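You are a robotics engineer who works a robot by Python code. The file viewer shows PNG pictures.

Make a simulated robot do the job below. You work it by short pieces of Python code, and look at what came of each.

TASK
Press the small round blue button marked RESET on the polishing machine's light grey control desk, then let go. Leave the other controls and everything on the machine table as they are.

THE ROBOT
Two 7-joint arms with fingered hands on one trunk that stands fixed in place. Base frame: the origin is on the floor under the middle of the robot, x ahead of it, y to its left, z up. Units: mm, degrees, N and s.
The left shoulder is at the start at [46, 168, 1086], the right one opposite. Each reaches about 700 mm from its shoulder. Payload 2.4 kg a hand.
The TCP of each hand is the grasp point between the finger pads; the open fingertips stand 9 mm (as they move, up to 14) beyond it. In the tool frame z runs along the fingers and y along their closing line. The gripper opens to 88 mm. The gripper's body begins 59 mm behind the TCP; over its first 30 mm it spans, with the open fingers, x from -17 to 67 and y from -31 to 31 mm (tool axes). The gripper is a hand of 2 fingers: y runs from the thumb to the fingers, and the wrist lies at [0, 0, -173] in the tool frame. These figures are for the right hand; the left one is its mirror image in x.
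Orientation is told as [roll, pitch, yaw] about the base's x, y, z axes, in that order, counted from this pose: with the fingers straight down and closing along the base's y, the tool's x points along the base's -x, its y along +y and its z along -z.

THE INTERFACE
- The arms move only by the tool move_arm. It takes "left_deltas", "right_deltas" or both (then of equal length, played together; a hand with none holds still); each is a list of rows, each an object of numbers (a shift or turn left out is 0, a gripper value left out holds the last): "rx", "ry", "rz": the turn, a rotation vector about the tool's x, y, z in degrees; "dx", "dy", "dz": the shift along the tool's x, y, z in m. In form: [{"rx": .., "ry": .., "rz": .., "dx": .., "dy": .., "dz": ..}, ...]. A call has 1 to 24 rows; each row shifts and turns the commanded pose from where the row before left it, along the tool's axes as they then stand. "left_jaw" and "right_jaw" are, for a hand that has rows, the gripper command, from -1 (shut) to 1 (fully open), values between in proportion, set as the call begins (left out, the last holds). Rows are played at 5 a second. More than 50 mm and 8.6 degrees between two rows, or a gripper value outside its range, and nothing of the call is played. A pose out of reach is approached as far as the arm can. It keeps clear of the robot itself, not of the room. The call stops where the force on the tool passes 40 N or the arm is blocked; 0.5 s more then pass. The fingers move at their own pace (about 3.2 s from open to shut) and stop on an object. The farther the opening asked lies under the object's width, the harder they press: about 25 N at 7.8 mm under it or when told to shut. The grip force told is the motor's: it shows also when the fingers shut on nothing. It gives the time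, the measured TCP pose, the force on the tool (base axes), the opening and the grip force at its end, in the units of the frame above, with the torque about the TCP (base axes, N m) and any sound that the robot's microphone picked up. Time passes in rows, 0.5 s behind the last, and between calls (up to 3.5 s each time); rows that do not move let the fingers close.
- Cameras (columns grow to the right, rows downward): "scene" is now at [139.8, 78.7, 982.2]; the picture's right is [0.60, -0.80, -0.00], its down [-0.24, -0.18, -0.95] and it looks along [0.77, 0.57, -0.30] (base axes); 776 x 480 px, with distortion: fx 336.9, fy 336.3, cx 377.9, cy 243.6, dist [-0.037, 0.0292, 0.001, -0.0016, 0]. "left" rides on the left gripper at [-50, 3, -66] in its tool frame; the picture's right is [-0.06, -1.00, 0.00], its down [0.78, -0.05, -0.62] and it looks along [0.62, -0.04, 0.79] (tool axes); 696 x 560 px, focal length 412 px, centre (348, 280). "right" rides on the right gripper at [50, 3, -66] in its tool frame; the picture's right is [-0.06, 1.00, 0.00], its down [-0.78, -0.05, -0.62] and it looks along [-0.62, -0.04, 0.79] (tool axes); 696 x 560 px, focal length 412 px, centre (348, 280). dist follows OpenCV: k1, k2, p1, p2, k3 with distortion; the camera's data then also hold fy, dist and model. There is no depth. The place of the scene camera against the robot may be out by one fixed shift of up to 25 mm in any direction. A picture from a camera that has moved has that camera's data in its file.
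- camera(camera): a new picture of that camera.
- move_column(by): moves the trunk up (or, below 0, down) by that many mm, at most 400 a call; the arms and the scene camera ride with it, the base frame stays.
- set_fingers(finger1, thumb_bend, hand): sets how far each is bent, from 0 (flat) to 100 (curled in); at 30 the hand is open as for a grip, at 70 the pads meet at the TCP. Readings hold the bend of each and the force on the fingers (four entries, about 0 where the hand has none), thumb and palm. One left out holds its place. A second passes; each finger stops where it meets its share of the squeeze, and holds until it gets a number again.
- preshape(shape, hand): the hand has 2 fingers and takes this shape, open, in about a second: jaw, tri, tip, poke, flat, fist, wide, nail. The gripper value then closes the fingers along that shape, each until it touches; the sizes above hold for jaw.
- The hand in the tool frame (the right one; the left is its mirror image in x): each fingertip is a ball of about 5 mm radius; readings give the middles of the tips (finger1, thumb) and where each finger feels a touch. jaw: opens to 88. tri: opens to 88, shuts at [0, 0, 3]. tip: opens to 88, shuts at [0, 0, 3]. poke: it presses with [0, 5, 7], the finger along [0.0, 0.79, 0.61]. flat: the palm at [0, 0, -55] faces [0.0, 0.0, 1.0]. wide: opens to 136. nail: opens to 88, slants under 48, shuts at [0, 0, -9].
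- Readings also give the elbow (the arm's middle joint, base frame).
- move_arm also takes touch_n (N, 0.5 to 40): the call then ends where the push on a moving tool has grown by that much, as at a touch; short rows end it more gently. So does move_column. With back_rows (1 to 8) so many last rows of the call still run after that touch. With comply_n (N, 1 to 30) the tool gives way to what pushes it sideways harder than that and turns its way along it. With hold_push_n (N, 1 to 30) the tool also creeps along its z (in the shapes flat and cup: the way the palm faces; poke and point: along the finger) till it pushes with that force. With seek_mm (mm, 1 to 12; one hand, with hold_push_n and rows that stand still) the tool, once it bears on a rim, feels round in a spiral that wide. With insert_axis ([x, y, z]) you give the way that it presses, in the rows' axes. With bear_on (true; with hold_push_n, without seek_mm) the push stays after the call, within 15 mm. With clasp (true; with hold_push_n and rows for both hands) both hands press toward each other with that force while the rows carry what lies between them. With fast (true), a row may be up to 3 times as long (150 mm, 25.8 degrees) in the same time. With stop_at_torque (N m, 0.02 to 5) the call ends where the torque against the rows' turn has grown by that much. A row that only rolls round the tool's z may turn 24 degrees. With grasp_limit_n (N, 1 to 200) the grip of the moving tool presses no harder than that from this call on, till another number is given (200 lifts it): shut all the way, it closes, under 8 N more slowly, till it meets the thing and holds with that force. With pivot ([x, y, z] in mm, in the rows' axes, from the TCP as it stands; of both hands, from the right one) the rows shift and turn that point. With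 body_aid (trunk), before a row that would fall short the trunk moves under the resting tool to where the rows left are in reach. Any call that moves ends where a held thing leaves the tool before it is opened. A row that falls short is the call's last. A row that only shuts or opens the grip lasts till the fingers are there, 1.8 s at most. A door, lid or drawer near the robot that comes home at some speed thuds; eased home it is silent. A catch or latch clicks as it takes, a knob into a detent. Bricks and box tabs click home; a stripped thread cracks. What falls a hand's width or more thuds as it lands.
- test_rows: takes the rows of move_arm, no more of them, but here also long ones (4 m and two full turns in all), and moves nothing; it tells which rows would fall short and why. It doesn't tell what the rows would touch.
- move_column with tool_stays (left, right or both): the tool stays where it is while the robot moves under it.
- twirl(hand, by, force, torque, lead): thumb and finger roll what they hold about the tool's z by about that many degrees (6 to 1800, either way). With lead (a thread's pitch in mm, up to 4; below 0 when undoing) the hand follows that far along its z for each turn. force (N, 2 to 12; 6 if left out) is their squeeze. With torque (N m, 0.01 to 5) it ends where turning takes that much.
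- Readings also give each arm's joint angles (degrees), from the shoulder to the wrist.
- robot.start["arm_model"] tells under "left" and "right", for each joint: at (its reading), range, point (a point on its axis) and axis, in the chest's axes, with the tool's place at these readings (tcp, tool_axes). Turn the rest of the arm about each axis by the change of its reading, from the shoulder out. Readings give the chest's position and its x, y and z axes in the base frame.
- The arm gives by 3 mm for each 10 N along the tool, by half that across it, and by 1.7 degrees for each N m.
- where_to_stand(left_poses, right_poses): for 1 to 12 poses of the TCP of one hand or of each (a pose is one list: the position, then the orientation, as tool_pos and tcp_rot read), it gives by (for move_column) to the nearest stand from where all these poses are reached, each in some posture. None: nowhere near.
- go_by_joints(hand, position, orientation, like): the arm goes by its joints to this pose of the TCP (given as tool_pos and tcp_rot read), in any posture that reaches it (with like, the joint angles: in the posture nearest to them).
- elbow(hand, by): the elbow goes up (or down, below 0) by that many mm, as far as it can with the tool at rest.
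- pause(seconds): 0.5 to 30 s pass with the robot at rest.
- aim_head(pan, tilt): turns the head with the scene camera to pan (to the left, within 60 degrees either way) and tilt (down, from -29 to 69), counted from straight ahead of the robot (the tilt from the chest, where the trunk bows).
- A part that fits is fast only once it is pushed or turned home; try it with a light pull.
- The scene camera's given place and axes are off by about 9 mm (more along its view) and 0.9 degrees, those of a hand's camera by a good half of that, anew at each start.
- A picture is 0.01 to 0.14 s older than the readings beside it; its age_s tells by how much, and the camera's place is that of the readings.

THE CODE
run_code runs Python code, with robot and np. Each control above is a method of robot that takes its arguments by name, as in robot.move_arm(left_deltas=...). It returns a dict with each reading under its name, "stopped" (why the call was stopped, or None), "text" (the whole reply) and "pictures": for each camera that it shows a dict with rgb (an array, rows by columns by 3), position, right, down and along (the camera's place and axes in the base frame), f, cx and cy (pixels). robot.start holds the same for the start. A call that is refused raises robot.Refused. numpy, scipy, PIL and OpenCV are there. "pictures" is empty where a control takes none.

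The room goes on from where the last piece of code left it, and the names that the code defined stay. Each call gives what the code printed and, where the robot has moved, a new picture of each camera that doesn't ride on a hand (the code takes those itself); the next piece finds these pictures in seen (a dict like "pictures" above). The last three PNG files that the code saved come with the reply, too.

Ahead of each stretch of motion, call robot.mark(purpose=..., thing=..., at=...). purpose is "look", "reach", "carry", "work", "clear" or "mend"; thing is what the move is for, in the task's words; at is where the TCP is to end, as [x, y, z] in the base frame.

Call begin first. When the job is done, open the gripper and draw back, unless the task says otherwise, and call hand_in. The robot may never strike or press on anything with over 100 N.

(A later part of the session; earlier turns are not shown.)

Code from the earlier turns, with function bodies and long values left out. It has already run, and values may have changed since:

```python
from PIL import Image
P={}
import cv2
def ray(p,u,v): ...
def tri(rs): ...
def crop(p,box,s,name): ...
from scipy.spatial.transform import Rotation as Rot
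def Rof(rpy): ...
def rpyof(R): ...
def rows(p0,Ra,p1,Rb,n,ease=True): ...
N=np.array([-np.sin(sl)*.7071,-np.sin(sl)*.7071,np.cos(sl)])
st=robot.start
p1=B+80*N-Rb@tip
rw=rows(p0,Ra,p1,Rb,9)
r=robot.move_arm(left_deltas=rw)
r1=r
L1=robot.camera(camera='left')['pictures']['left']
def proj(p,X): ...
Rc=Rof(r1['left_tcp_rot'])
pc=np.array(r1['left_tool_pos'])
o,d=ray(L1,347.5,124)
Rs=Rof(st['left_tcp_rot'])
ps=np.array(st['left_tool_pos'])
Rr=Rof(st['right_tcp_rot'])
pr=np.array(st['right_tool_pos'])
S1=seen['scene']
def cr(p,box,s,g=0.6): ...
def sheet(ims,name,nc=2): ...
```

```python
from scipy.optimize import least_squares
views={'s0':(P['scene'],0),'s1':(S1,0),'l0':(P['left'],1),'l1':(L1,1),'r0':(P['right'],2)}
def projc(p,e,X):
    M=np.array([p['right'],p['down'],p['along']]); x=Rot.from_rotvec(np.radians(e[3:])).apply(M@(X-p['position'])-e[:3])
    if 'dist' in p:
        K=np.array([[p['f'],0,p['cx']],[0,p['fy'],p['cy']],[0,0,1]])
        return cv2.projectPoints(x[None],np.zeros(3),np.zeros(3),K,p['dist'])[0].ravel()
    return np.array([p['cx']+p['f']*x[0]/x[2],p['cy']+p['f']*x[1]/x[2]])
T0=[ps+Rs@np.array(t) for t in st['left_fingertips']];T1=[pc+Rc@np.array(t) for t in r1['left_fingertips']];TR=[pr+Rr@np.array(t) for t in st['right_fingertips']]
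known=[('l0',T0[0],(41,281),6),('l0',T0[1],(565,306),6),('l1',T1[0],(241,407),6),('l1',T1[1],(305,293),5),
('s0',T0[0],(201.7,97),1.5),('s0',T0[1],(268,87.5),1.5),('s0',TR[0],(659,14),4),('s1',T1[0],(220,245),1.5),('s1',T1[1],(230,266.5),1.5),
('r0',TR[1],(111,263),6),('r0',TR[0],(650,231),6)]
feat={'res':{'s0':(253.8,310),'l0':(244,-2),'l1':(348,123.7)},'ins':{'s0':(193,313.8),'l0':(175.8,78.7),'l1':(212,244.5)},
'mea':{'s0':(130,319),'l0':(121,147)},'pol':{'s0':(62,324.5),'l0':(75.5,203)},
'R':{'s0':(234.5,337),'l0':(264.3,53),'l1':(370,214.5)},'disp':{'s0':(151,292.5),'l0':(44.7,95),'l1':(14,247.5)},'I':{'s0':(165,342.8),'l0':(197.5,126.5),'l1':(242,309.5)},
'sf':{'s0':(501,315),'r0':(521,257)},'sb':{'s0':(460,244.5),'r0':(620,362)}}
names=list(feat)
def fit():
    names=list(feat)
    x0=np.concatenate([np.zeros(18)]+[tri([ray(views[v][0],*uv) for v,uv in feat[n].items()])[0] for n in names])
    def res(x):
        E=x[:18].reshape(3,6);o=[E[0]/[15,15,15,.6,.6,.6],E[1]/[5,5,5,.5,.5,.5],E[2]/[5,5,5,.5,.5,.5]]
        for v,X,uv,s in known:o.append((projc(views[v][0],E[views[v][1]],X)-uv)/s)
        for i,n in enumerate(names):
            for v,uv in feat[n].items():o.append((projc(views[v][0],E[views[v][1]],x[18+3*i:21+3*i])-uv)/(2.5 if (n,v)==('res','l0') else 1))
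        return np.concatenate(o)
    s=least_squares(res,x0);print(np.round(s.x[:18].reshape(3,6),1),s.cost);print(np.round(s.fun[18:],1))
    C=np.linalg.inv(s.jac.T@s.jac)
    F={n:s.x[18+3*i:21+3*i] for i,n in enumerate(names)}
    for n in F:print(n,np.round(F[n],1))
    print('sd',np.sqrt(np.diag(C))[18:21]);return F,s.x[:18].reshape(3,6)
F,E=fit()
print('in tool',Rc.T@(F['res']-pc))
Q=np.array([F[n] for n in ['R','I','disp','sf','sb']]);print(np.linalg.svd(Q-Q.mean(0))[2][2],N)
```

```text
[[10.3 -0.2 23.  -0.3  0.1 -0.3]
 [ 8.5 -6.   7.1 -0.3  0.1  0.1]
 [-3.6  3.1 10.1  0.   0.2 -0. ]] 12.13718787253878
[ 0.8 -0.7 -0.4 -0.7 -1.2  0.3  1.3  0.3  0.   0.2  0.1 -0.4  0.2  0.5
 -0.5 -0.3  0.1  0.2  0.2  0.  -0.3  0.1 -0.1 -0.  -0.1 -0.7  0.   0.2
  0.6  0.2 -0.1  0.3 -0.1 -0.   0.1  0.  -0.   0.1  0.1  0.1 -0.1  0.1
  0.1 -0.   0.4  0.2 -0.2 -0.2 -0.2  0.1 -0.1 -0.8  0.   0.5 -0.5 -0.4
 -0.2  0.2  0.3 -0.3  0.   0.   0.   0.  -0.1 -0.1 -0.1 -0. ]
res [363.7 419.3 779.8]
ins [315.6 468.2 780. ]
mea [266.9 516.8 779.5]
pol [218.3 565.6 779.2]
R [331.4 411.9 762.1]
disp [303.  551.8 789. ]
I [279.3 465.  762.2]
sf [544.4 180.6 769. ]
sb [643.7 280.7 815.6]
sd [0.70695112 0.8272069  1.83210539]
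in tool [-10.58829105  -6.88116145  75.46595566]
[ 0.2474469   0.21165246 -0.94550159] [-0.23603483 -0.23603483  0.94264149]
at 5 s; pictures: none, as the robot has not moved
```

```python
B=F['res'].copy();tip=np.array([-0.6,-0.7,9.3]);Z=Rc[:,2]
p2=B-12*Z-Rc@tip
robot.mark(purpose="reach",thing="blue RESET button",at=[float(x) for x in p2])
r2=robot.move_arm(left_deltas=rows(pc,Rc,p2,Rc,5))
def show(r): print({k:v for k,v in r.items() if k in('stopped','time_s') or k.startswith('left') or 'sound' in k})
show(r2);print(p2)
L2=robot.camera(camera='left')['pictures']['left'];S2=robot.camera(camera='scene')['pictures']['scene']
Image.fromarray(L2['rgb']).resize((1392,1120),Image.BICUBIC).save('l2.png')
crop(S2,(190,230,310,350),8,'b.png')
print(projc(L2,E[1],B)*2)
```

```text
{'stopped': None, 'time_s': 5.9, 'left_tool_pos': [357.1, 416.6, 798.9], 'left_tcp_rot': [14.1, -13.7, -1.7], 'left_wrist_force': [-0.3, -0.2, -0.1], 'left_wrist_torque': [0.0, 0.02, -0.01], 'left_gripper_width': 0.3, 'left_gripper_force': 0.0, 'left_shape': 'poke', 'left_bend': [80.0, 34.0], 'left_finger forces': [0.0, 0.0, 0.0, 0.0, 0.0, 0.1], 'left_fingertips': [[-0.2, 8.4, -21.6], [-0.6, -0.7, 3.8]], 'left_joint angles': [50.1, 84.9, -67.2, 105.7, 59.2, -62.5, 120.4], 'left_elbow': [87.8, 435.3, 1058.9], "left joints allow a turn about the tool's z of": [290.0, -50.0]}
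[358.09509955 414.96958143 799.86322185]
[638.54627322 486.33090272]
at 6 s; pictures: scene, l2.png, b.png
```

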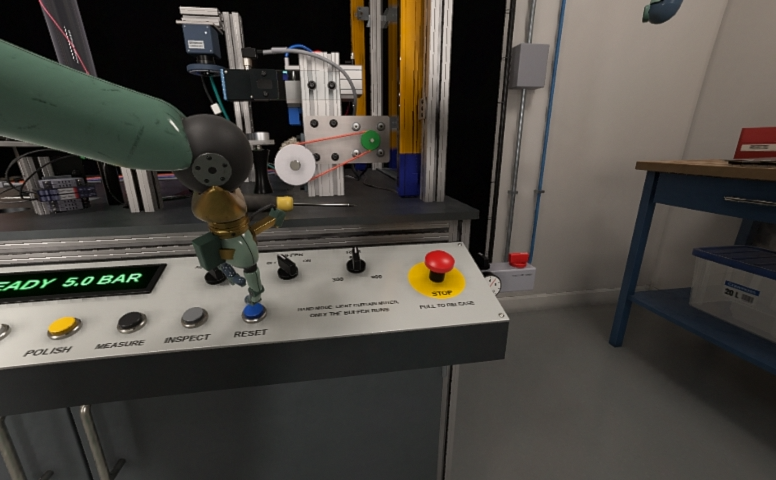

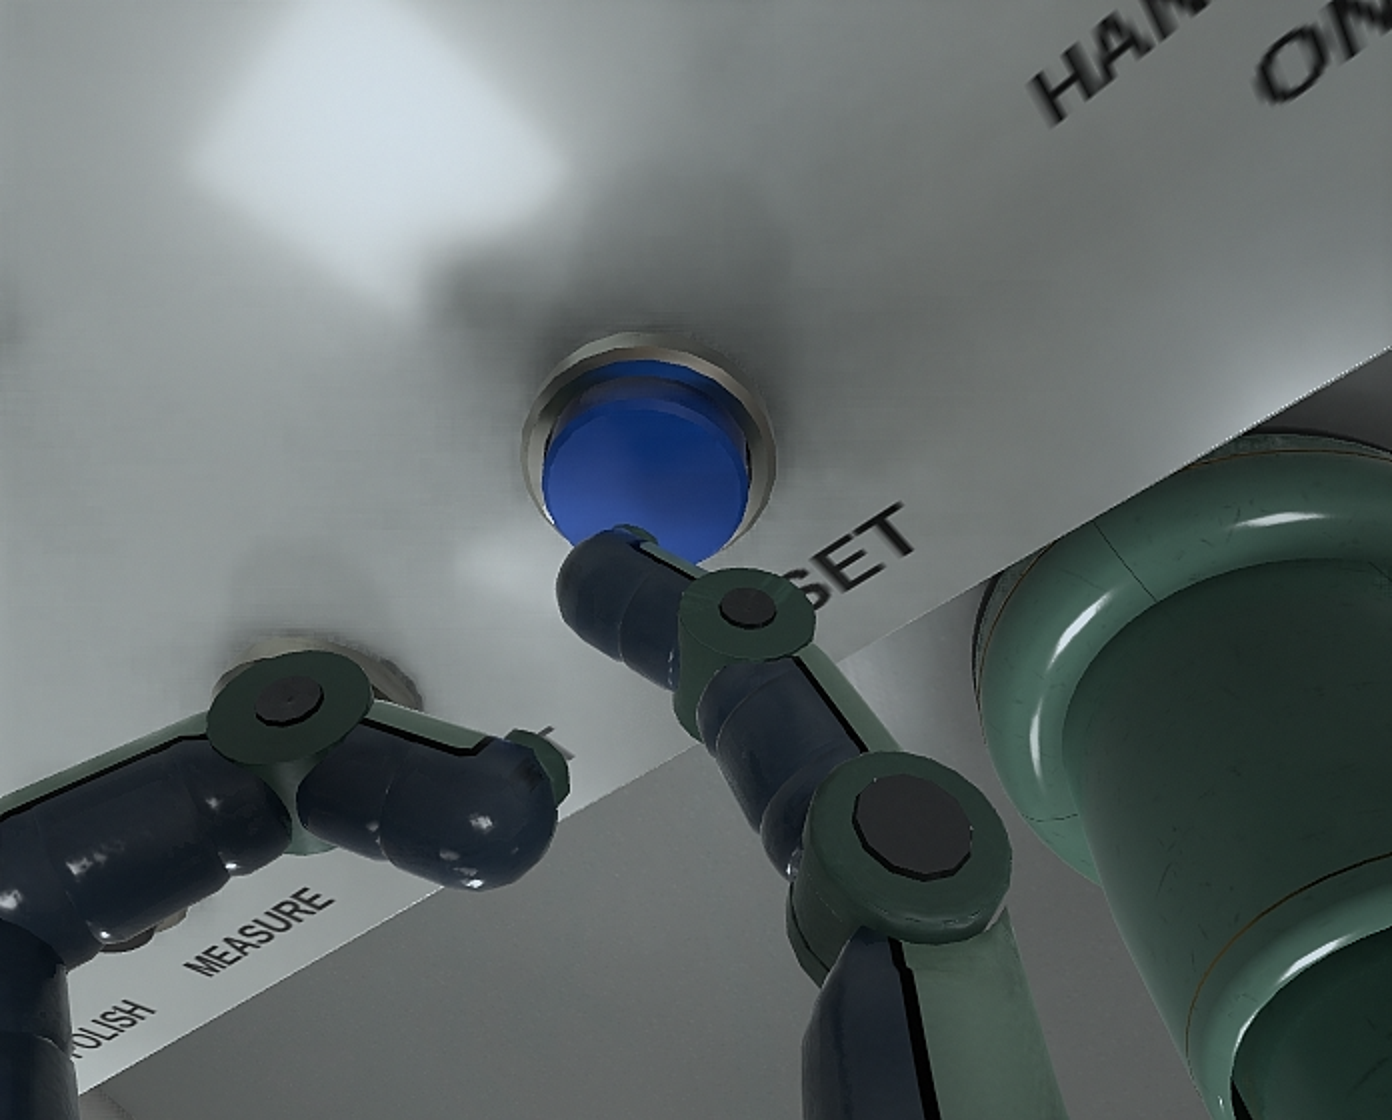

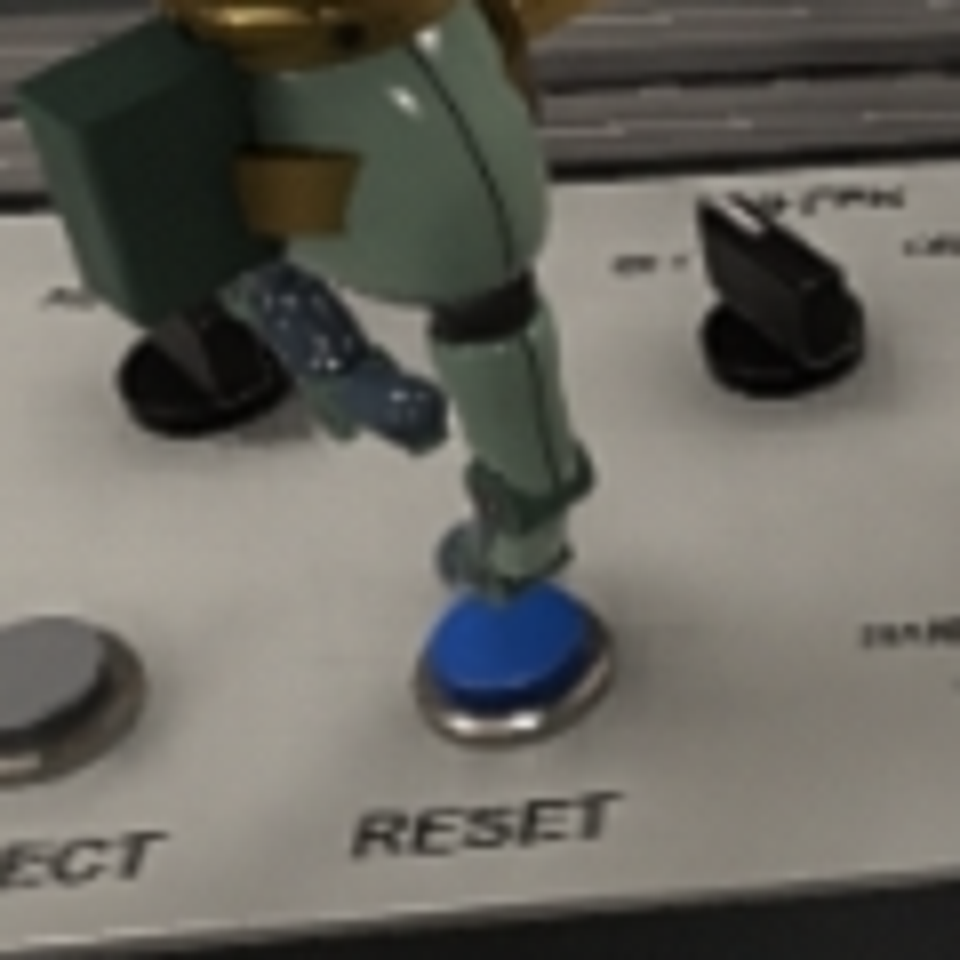

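```python
pc2=np.array(r2['left_tool_pos']);Rc2=Rof(r2['left_tcp_rot'])
d=Rc2.T@(B-pc2)-tip;print(d)
p3=B+4*Z-Rc@tip
robot.mark(purpose="work",thing="blue RESET button",at=[float(x) for x in p3])
rw=[dict(dx=float(d[0])/2000,dy=float(d[1])/2000,dz=0.004)]*2+[dict(dz=0.002)]*7
r3=robot.move_arm(left_deltas=rw,touch_n=10)
print(r3['text'])
print('moved',Rc2.T@(np.array(r3['left_tool_pos'])-pc2))
L3=robot.camera(camera='left')['pictures']['left'];S3=robot.camera(camera='scene')['pictures']['scene']
Image.fromarray(L3['rgb']).resize((1392,1120),Image.BICUBIC).save('l3.png')
crop(S3,(190,230,310,350),8,'b.png')
```

```text
[-1.23382673 -1.37438563 10.94266945]
time_s: 8.2
left_tool_pos: [362.1, 416.8, 787.0]
left_tcp_rot: [14.2, -13.7, -1.6]
left_wrist_force: [-1.9, -0.6, 4.4]
left_wrist_torque: [0.05, 0.02, 0.02]
left_gripper_width: 0.3
left_gripper_force: 0.0
left_shape: poke
left_bend: [80.0, 34.0]
left_finger forces: [0.0, 0.0, 0.1, 0.1, 4.7, 0.0]
left_fingertips: [[-0.2, 8.4, -21.6], [0.2, 1.7, 2.1]]
left_touch: [-, [1.5, 2.8, 8.2]]
left_joint angles: [49.3, 82.5, -67.4, 102.8, 58.1, -61.6, 120.3]
left_elbow: [92.3, 431.0, 1047.2]
right_tool_pos: [356.1, 35.9, 1026.5]
right_tcp_rot: [-0.1, 0.1, 0.1]
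right_wrist_force: [0.1, -0.4, 0.1]
right_wrist_torque: [0.0, 0.0, -0.03]
right_gripper_width: 87.8
right_gripper_force: 0.2
right_shape: jaw
right_bend: [30.0, 30.0]
right_finger forces: [0.1, 0.1, 0.0, 0.0, 0.1, 0.0]
right_fingertips: [[0.3, 49.0, 4.3], [-0.2, -49.1, 3.6]]
right_joint angles: [95.1, 9.8, -64.5, 97.4, 92.4, -115.3, -2.2]
right_elbow: [315.5, -186.6, 1094.6]
left joints allow a turn about the tool's z of: [290.0, -50.0]
trunk travel left (down, up): [-316.0, 534.0]
chest position: [29.2, 1.2, 1086.4]
chest axes: [[0.9942, 0.0, -0.1074], [-0.0001, 1.0, -0.0012], [0.1074, 0.0012, 0.9942]]
head pan, tilt: [36.6, 17.5]
heard: click
stopped in row 9 (left hand): the force on the tool changed by as much as was asked; the commanded pose now lies on the row's line, as far along as the tool got
moved [-2.03146913 -2.76680501 12.44459413]
at 8 s; pictures: scene, l3.png, b.png
```

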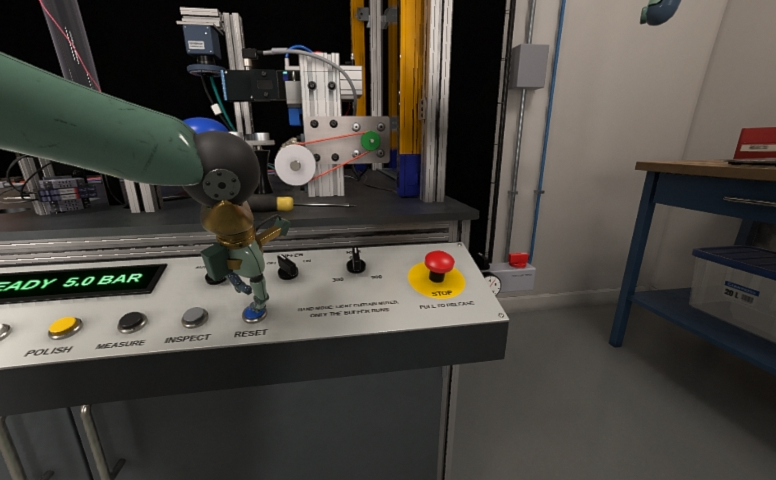

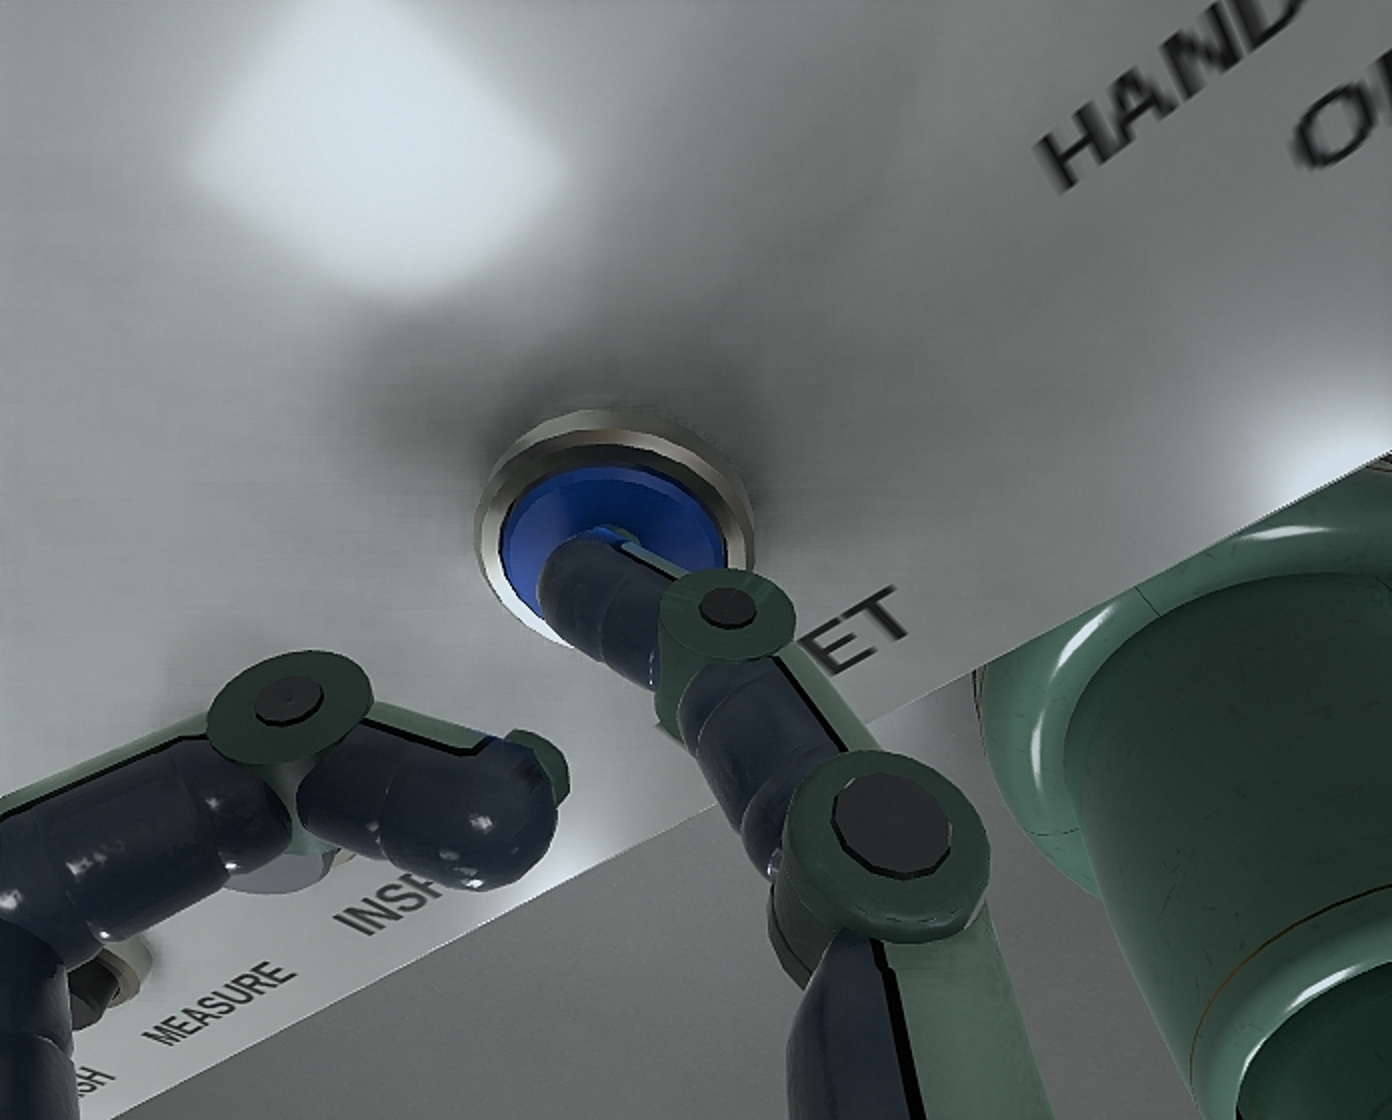

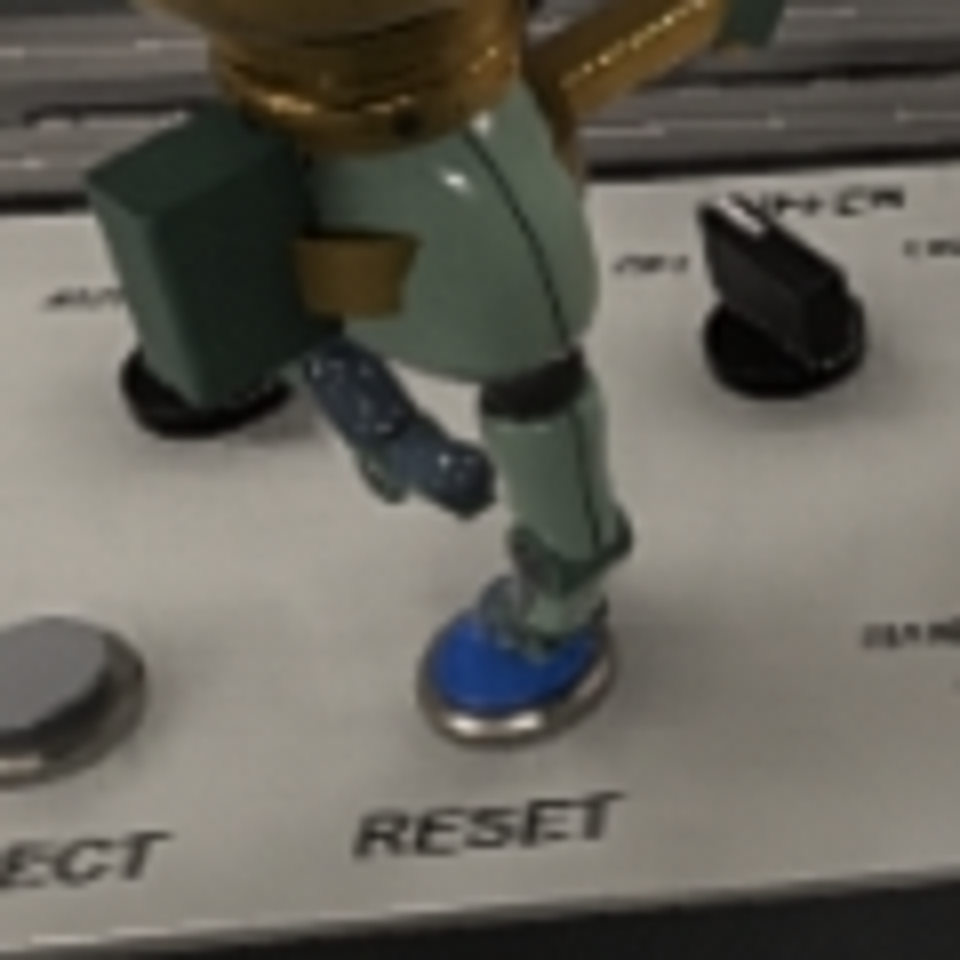

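```python
pc3=np.array(r3['left_tool_pos']);Rc3=Rof(r3['left_tcp_rot'])
p4=pc3-160*Rc3[:,2]
robot.mark(purpose="clear",thing="blue RESET button",at=[float(x) for x in p4])
r4=robot.move_arm(left_deltas=rows(pc3,Rc3,p4,Rc3,8));show(r4);print([l for l in r4['text'].splitlines() if 'heard' in l])
if r4['stopped'] is None:
    r5=robot.preshape(shape='jaw',hand='left');show(r5)
L4=robot.camera(camera='left')['pictures']['left'];S4=robot.camera(camera='scene')['pictures']['scene']
Image.fromarray(L4['rgb']).save('l4.png')
sheet([cr(P['scene'],(0,90,520,370),3,1),cr(S4,(0,90,520,370),3,1)],'b.png',1)
```

```text
{'stopped': None, 'time_s': 10.2, 'left_tool_pos': [321.9, 379.3, 936.1], 'left_tcp_rot': [14.1, -13.7, -1.6], 'left_wrist_force': [0.1, -0.2, 0.0], 'left_wrist_torque': [0.02, 0.02, -0.03], 'left_gripper_width': 0.3, 'left_gripper_force': 0.0, 'left_shape': 'poke', 'left_bend': [80.0, 34.0], 'left_finger forces': [0.0, 0.0, 0.0, 0.0, 0.1, 0.0], 'left_fingertips': [[-0.2, 8.4, -21.6], [0.0, -0.2, 3.6]], 'left_joint angles': [60.0, 96.3, -52.7, 125.3, 74.7, -84.1, 121.5], 'left_elbow': [50.4, 439.6, 1099.7], "left joints allow a turn about the tool's z of": [290.0, -50.0]}
[]
{'stopped': None, 'time_s': 11.1, 'left_tool_pos': [322.2, 379.6, 936.1], 'left_tcp_rot': [14.1, -13.7, -1.6], 'left_wrist_force': [-0.7, -1.0, -0.2], 'left_wrist_torque': [-0.01, -0.03, 0.01], 'left_gripper_width': 87.8, 'left_gripper_force': 0.0, 'left_shape': 'jaw', 'left_bend': [31.0, 30.0], 'left_finger forces': [0.0, 0.0, 0.1, 0.1, 0.1, 0.0], 'left_fingertips': [[0.1, 47.6, 3.4], [-0.5, -49.0, 3.8]], 'left_joint angles': [60.0, 96.2, -52.7, 125.2, 74.6, -84.1, 121.5], 'left_elbow': [50.4, 439.6, 1099.7]}
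at 11 s; pictures: scene, l4.png, b.png
```

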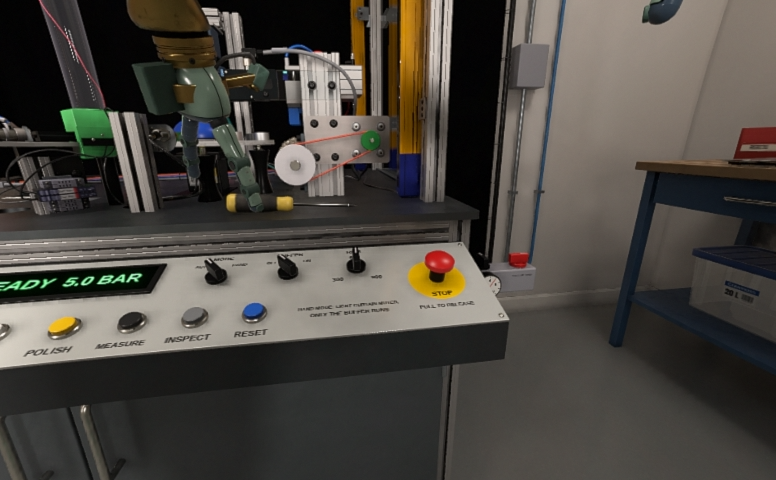

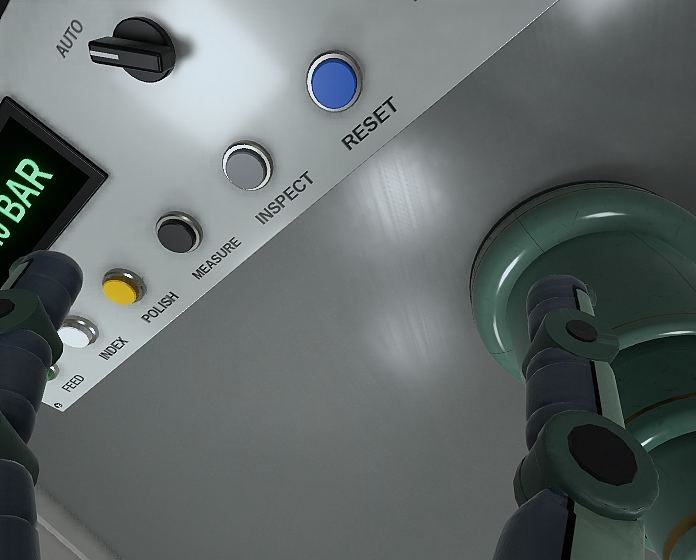

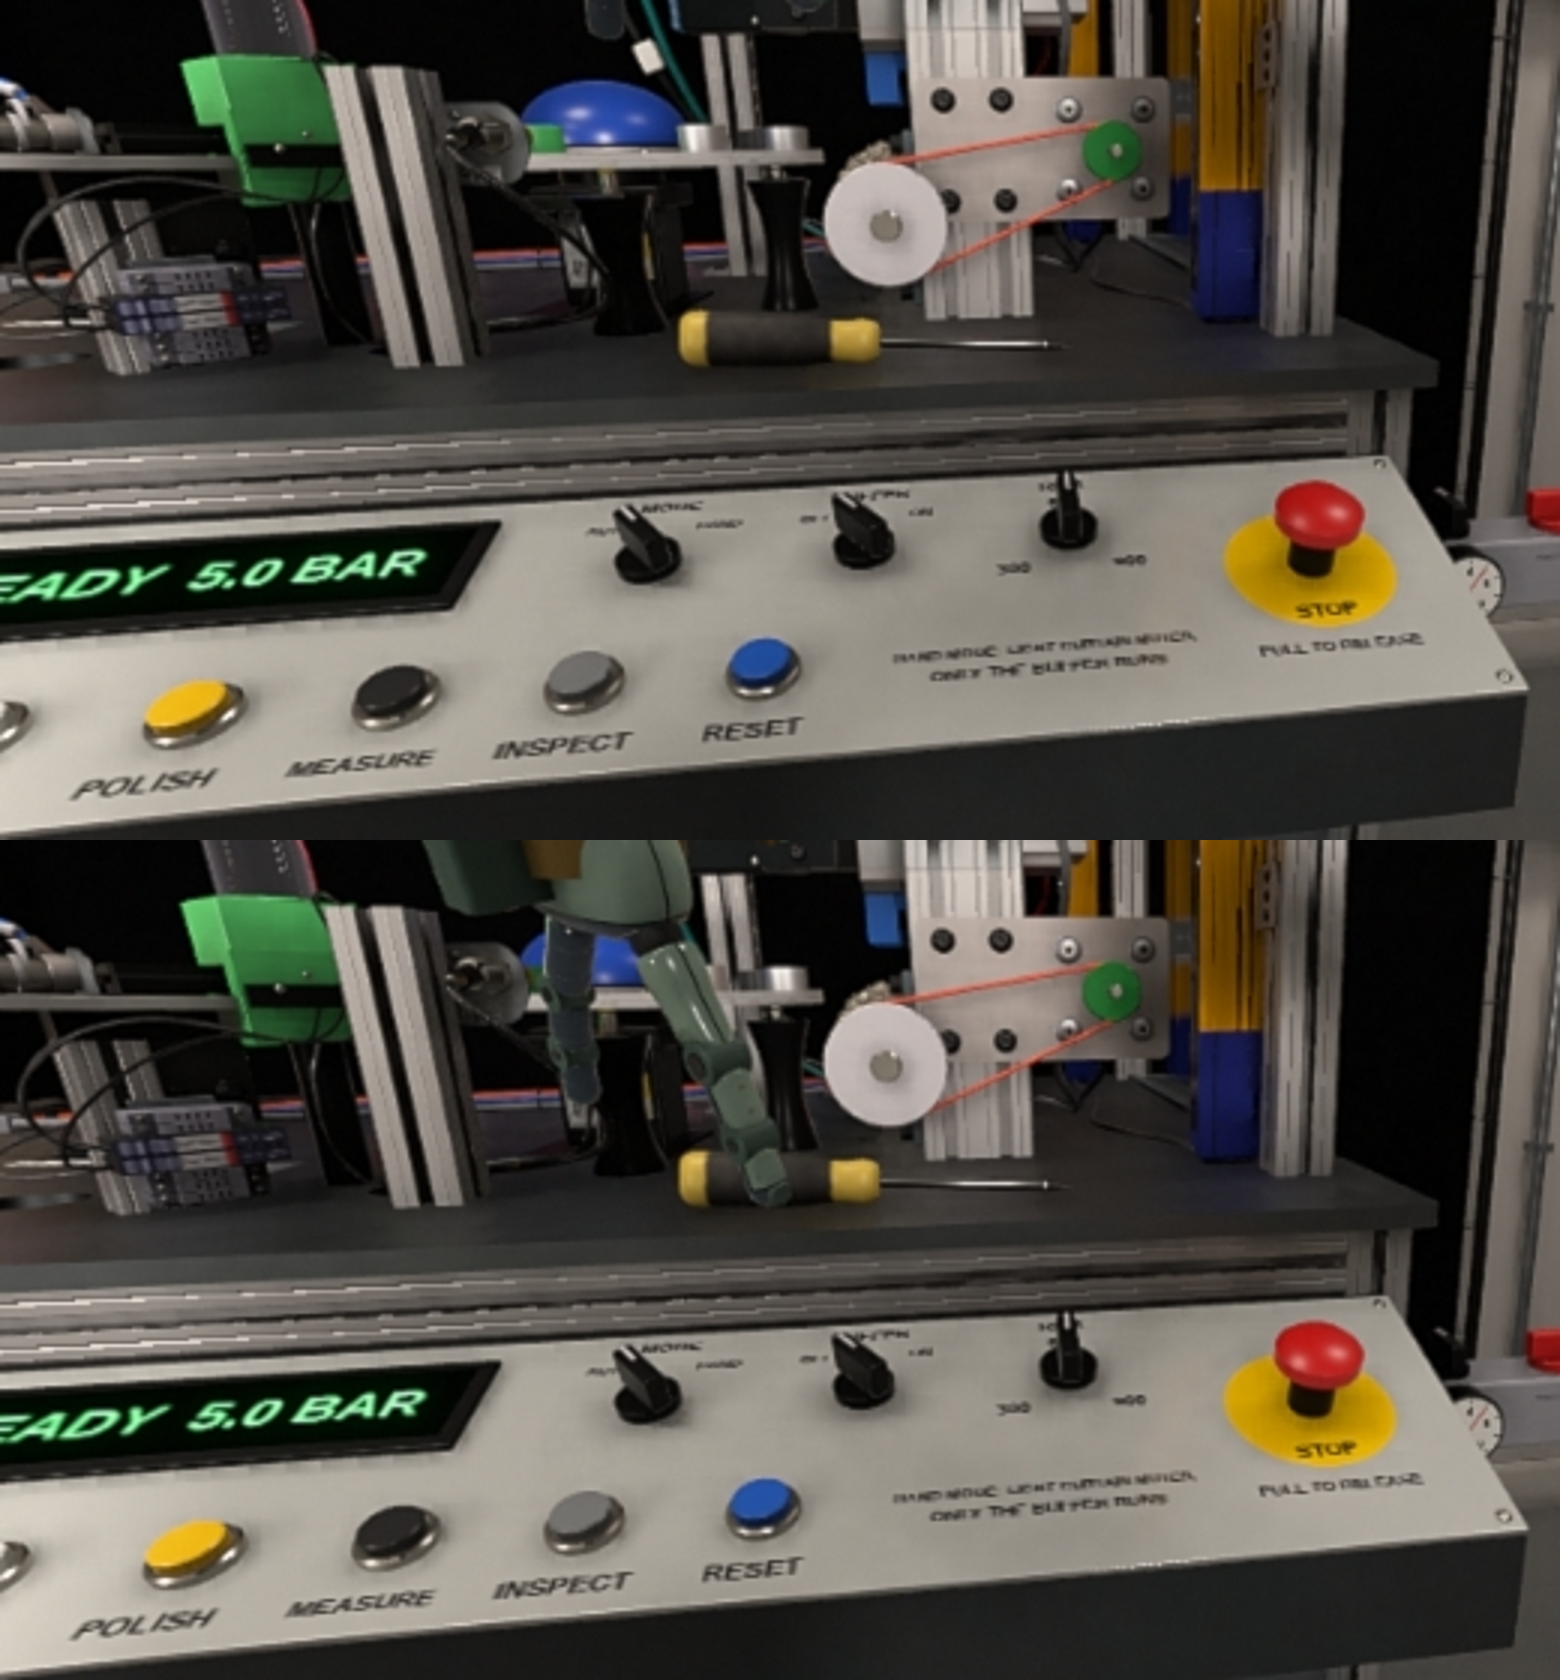

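Request:
hand_in()

```text
Handed in.
```

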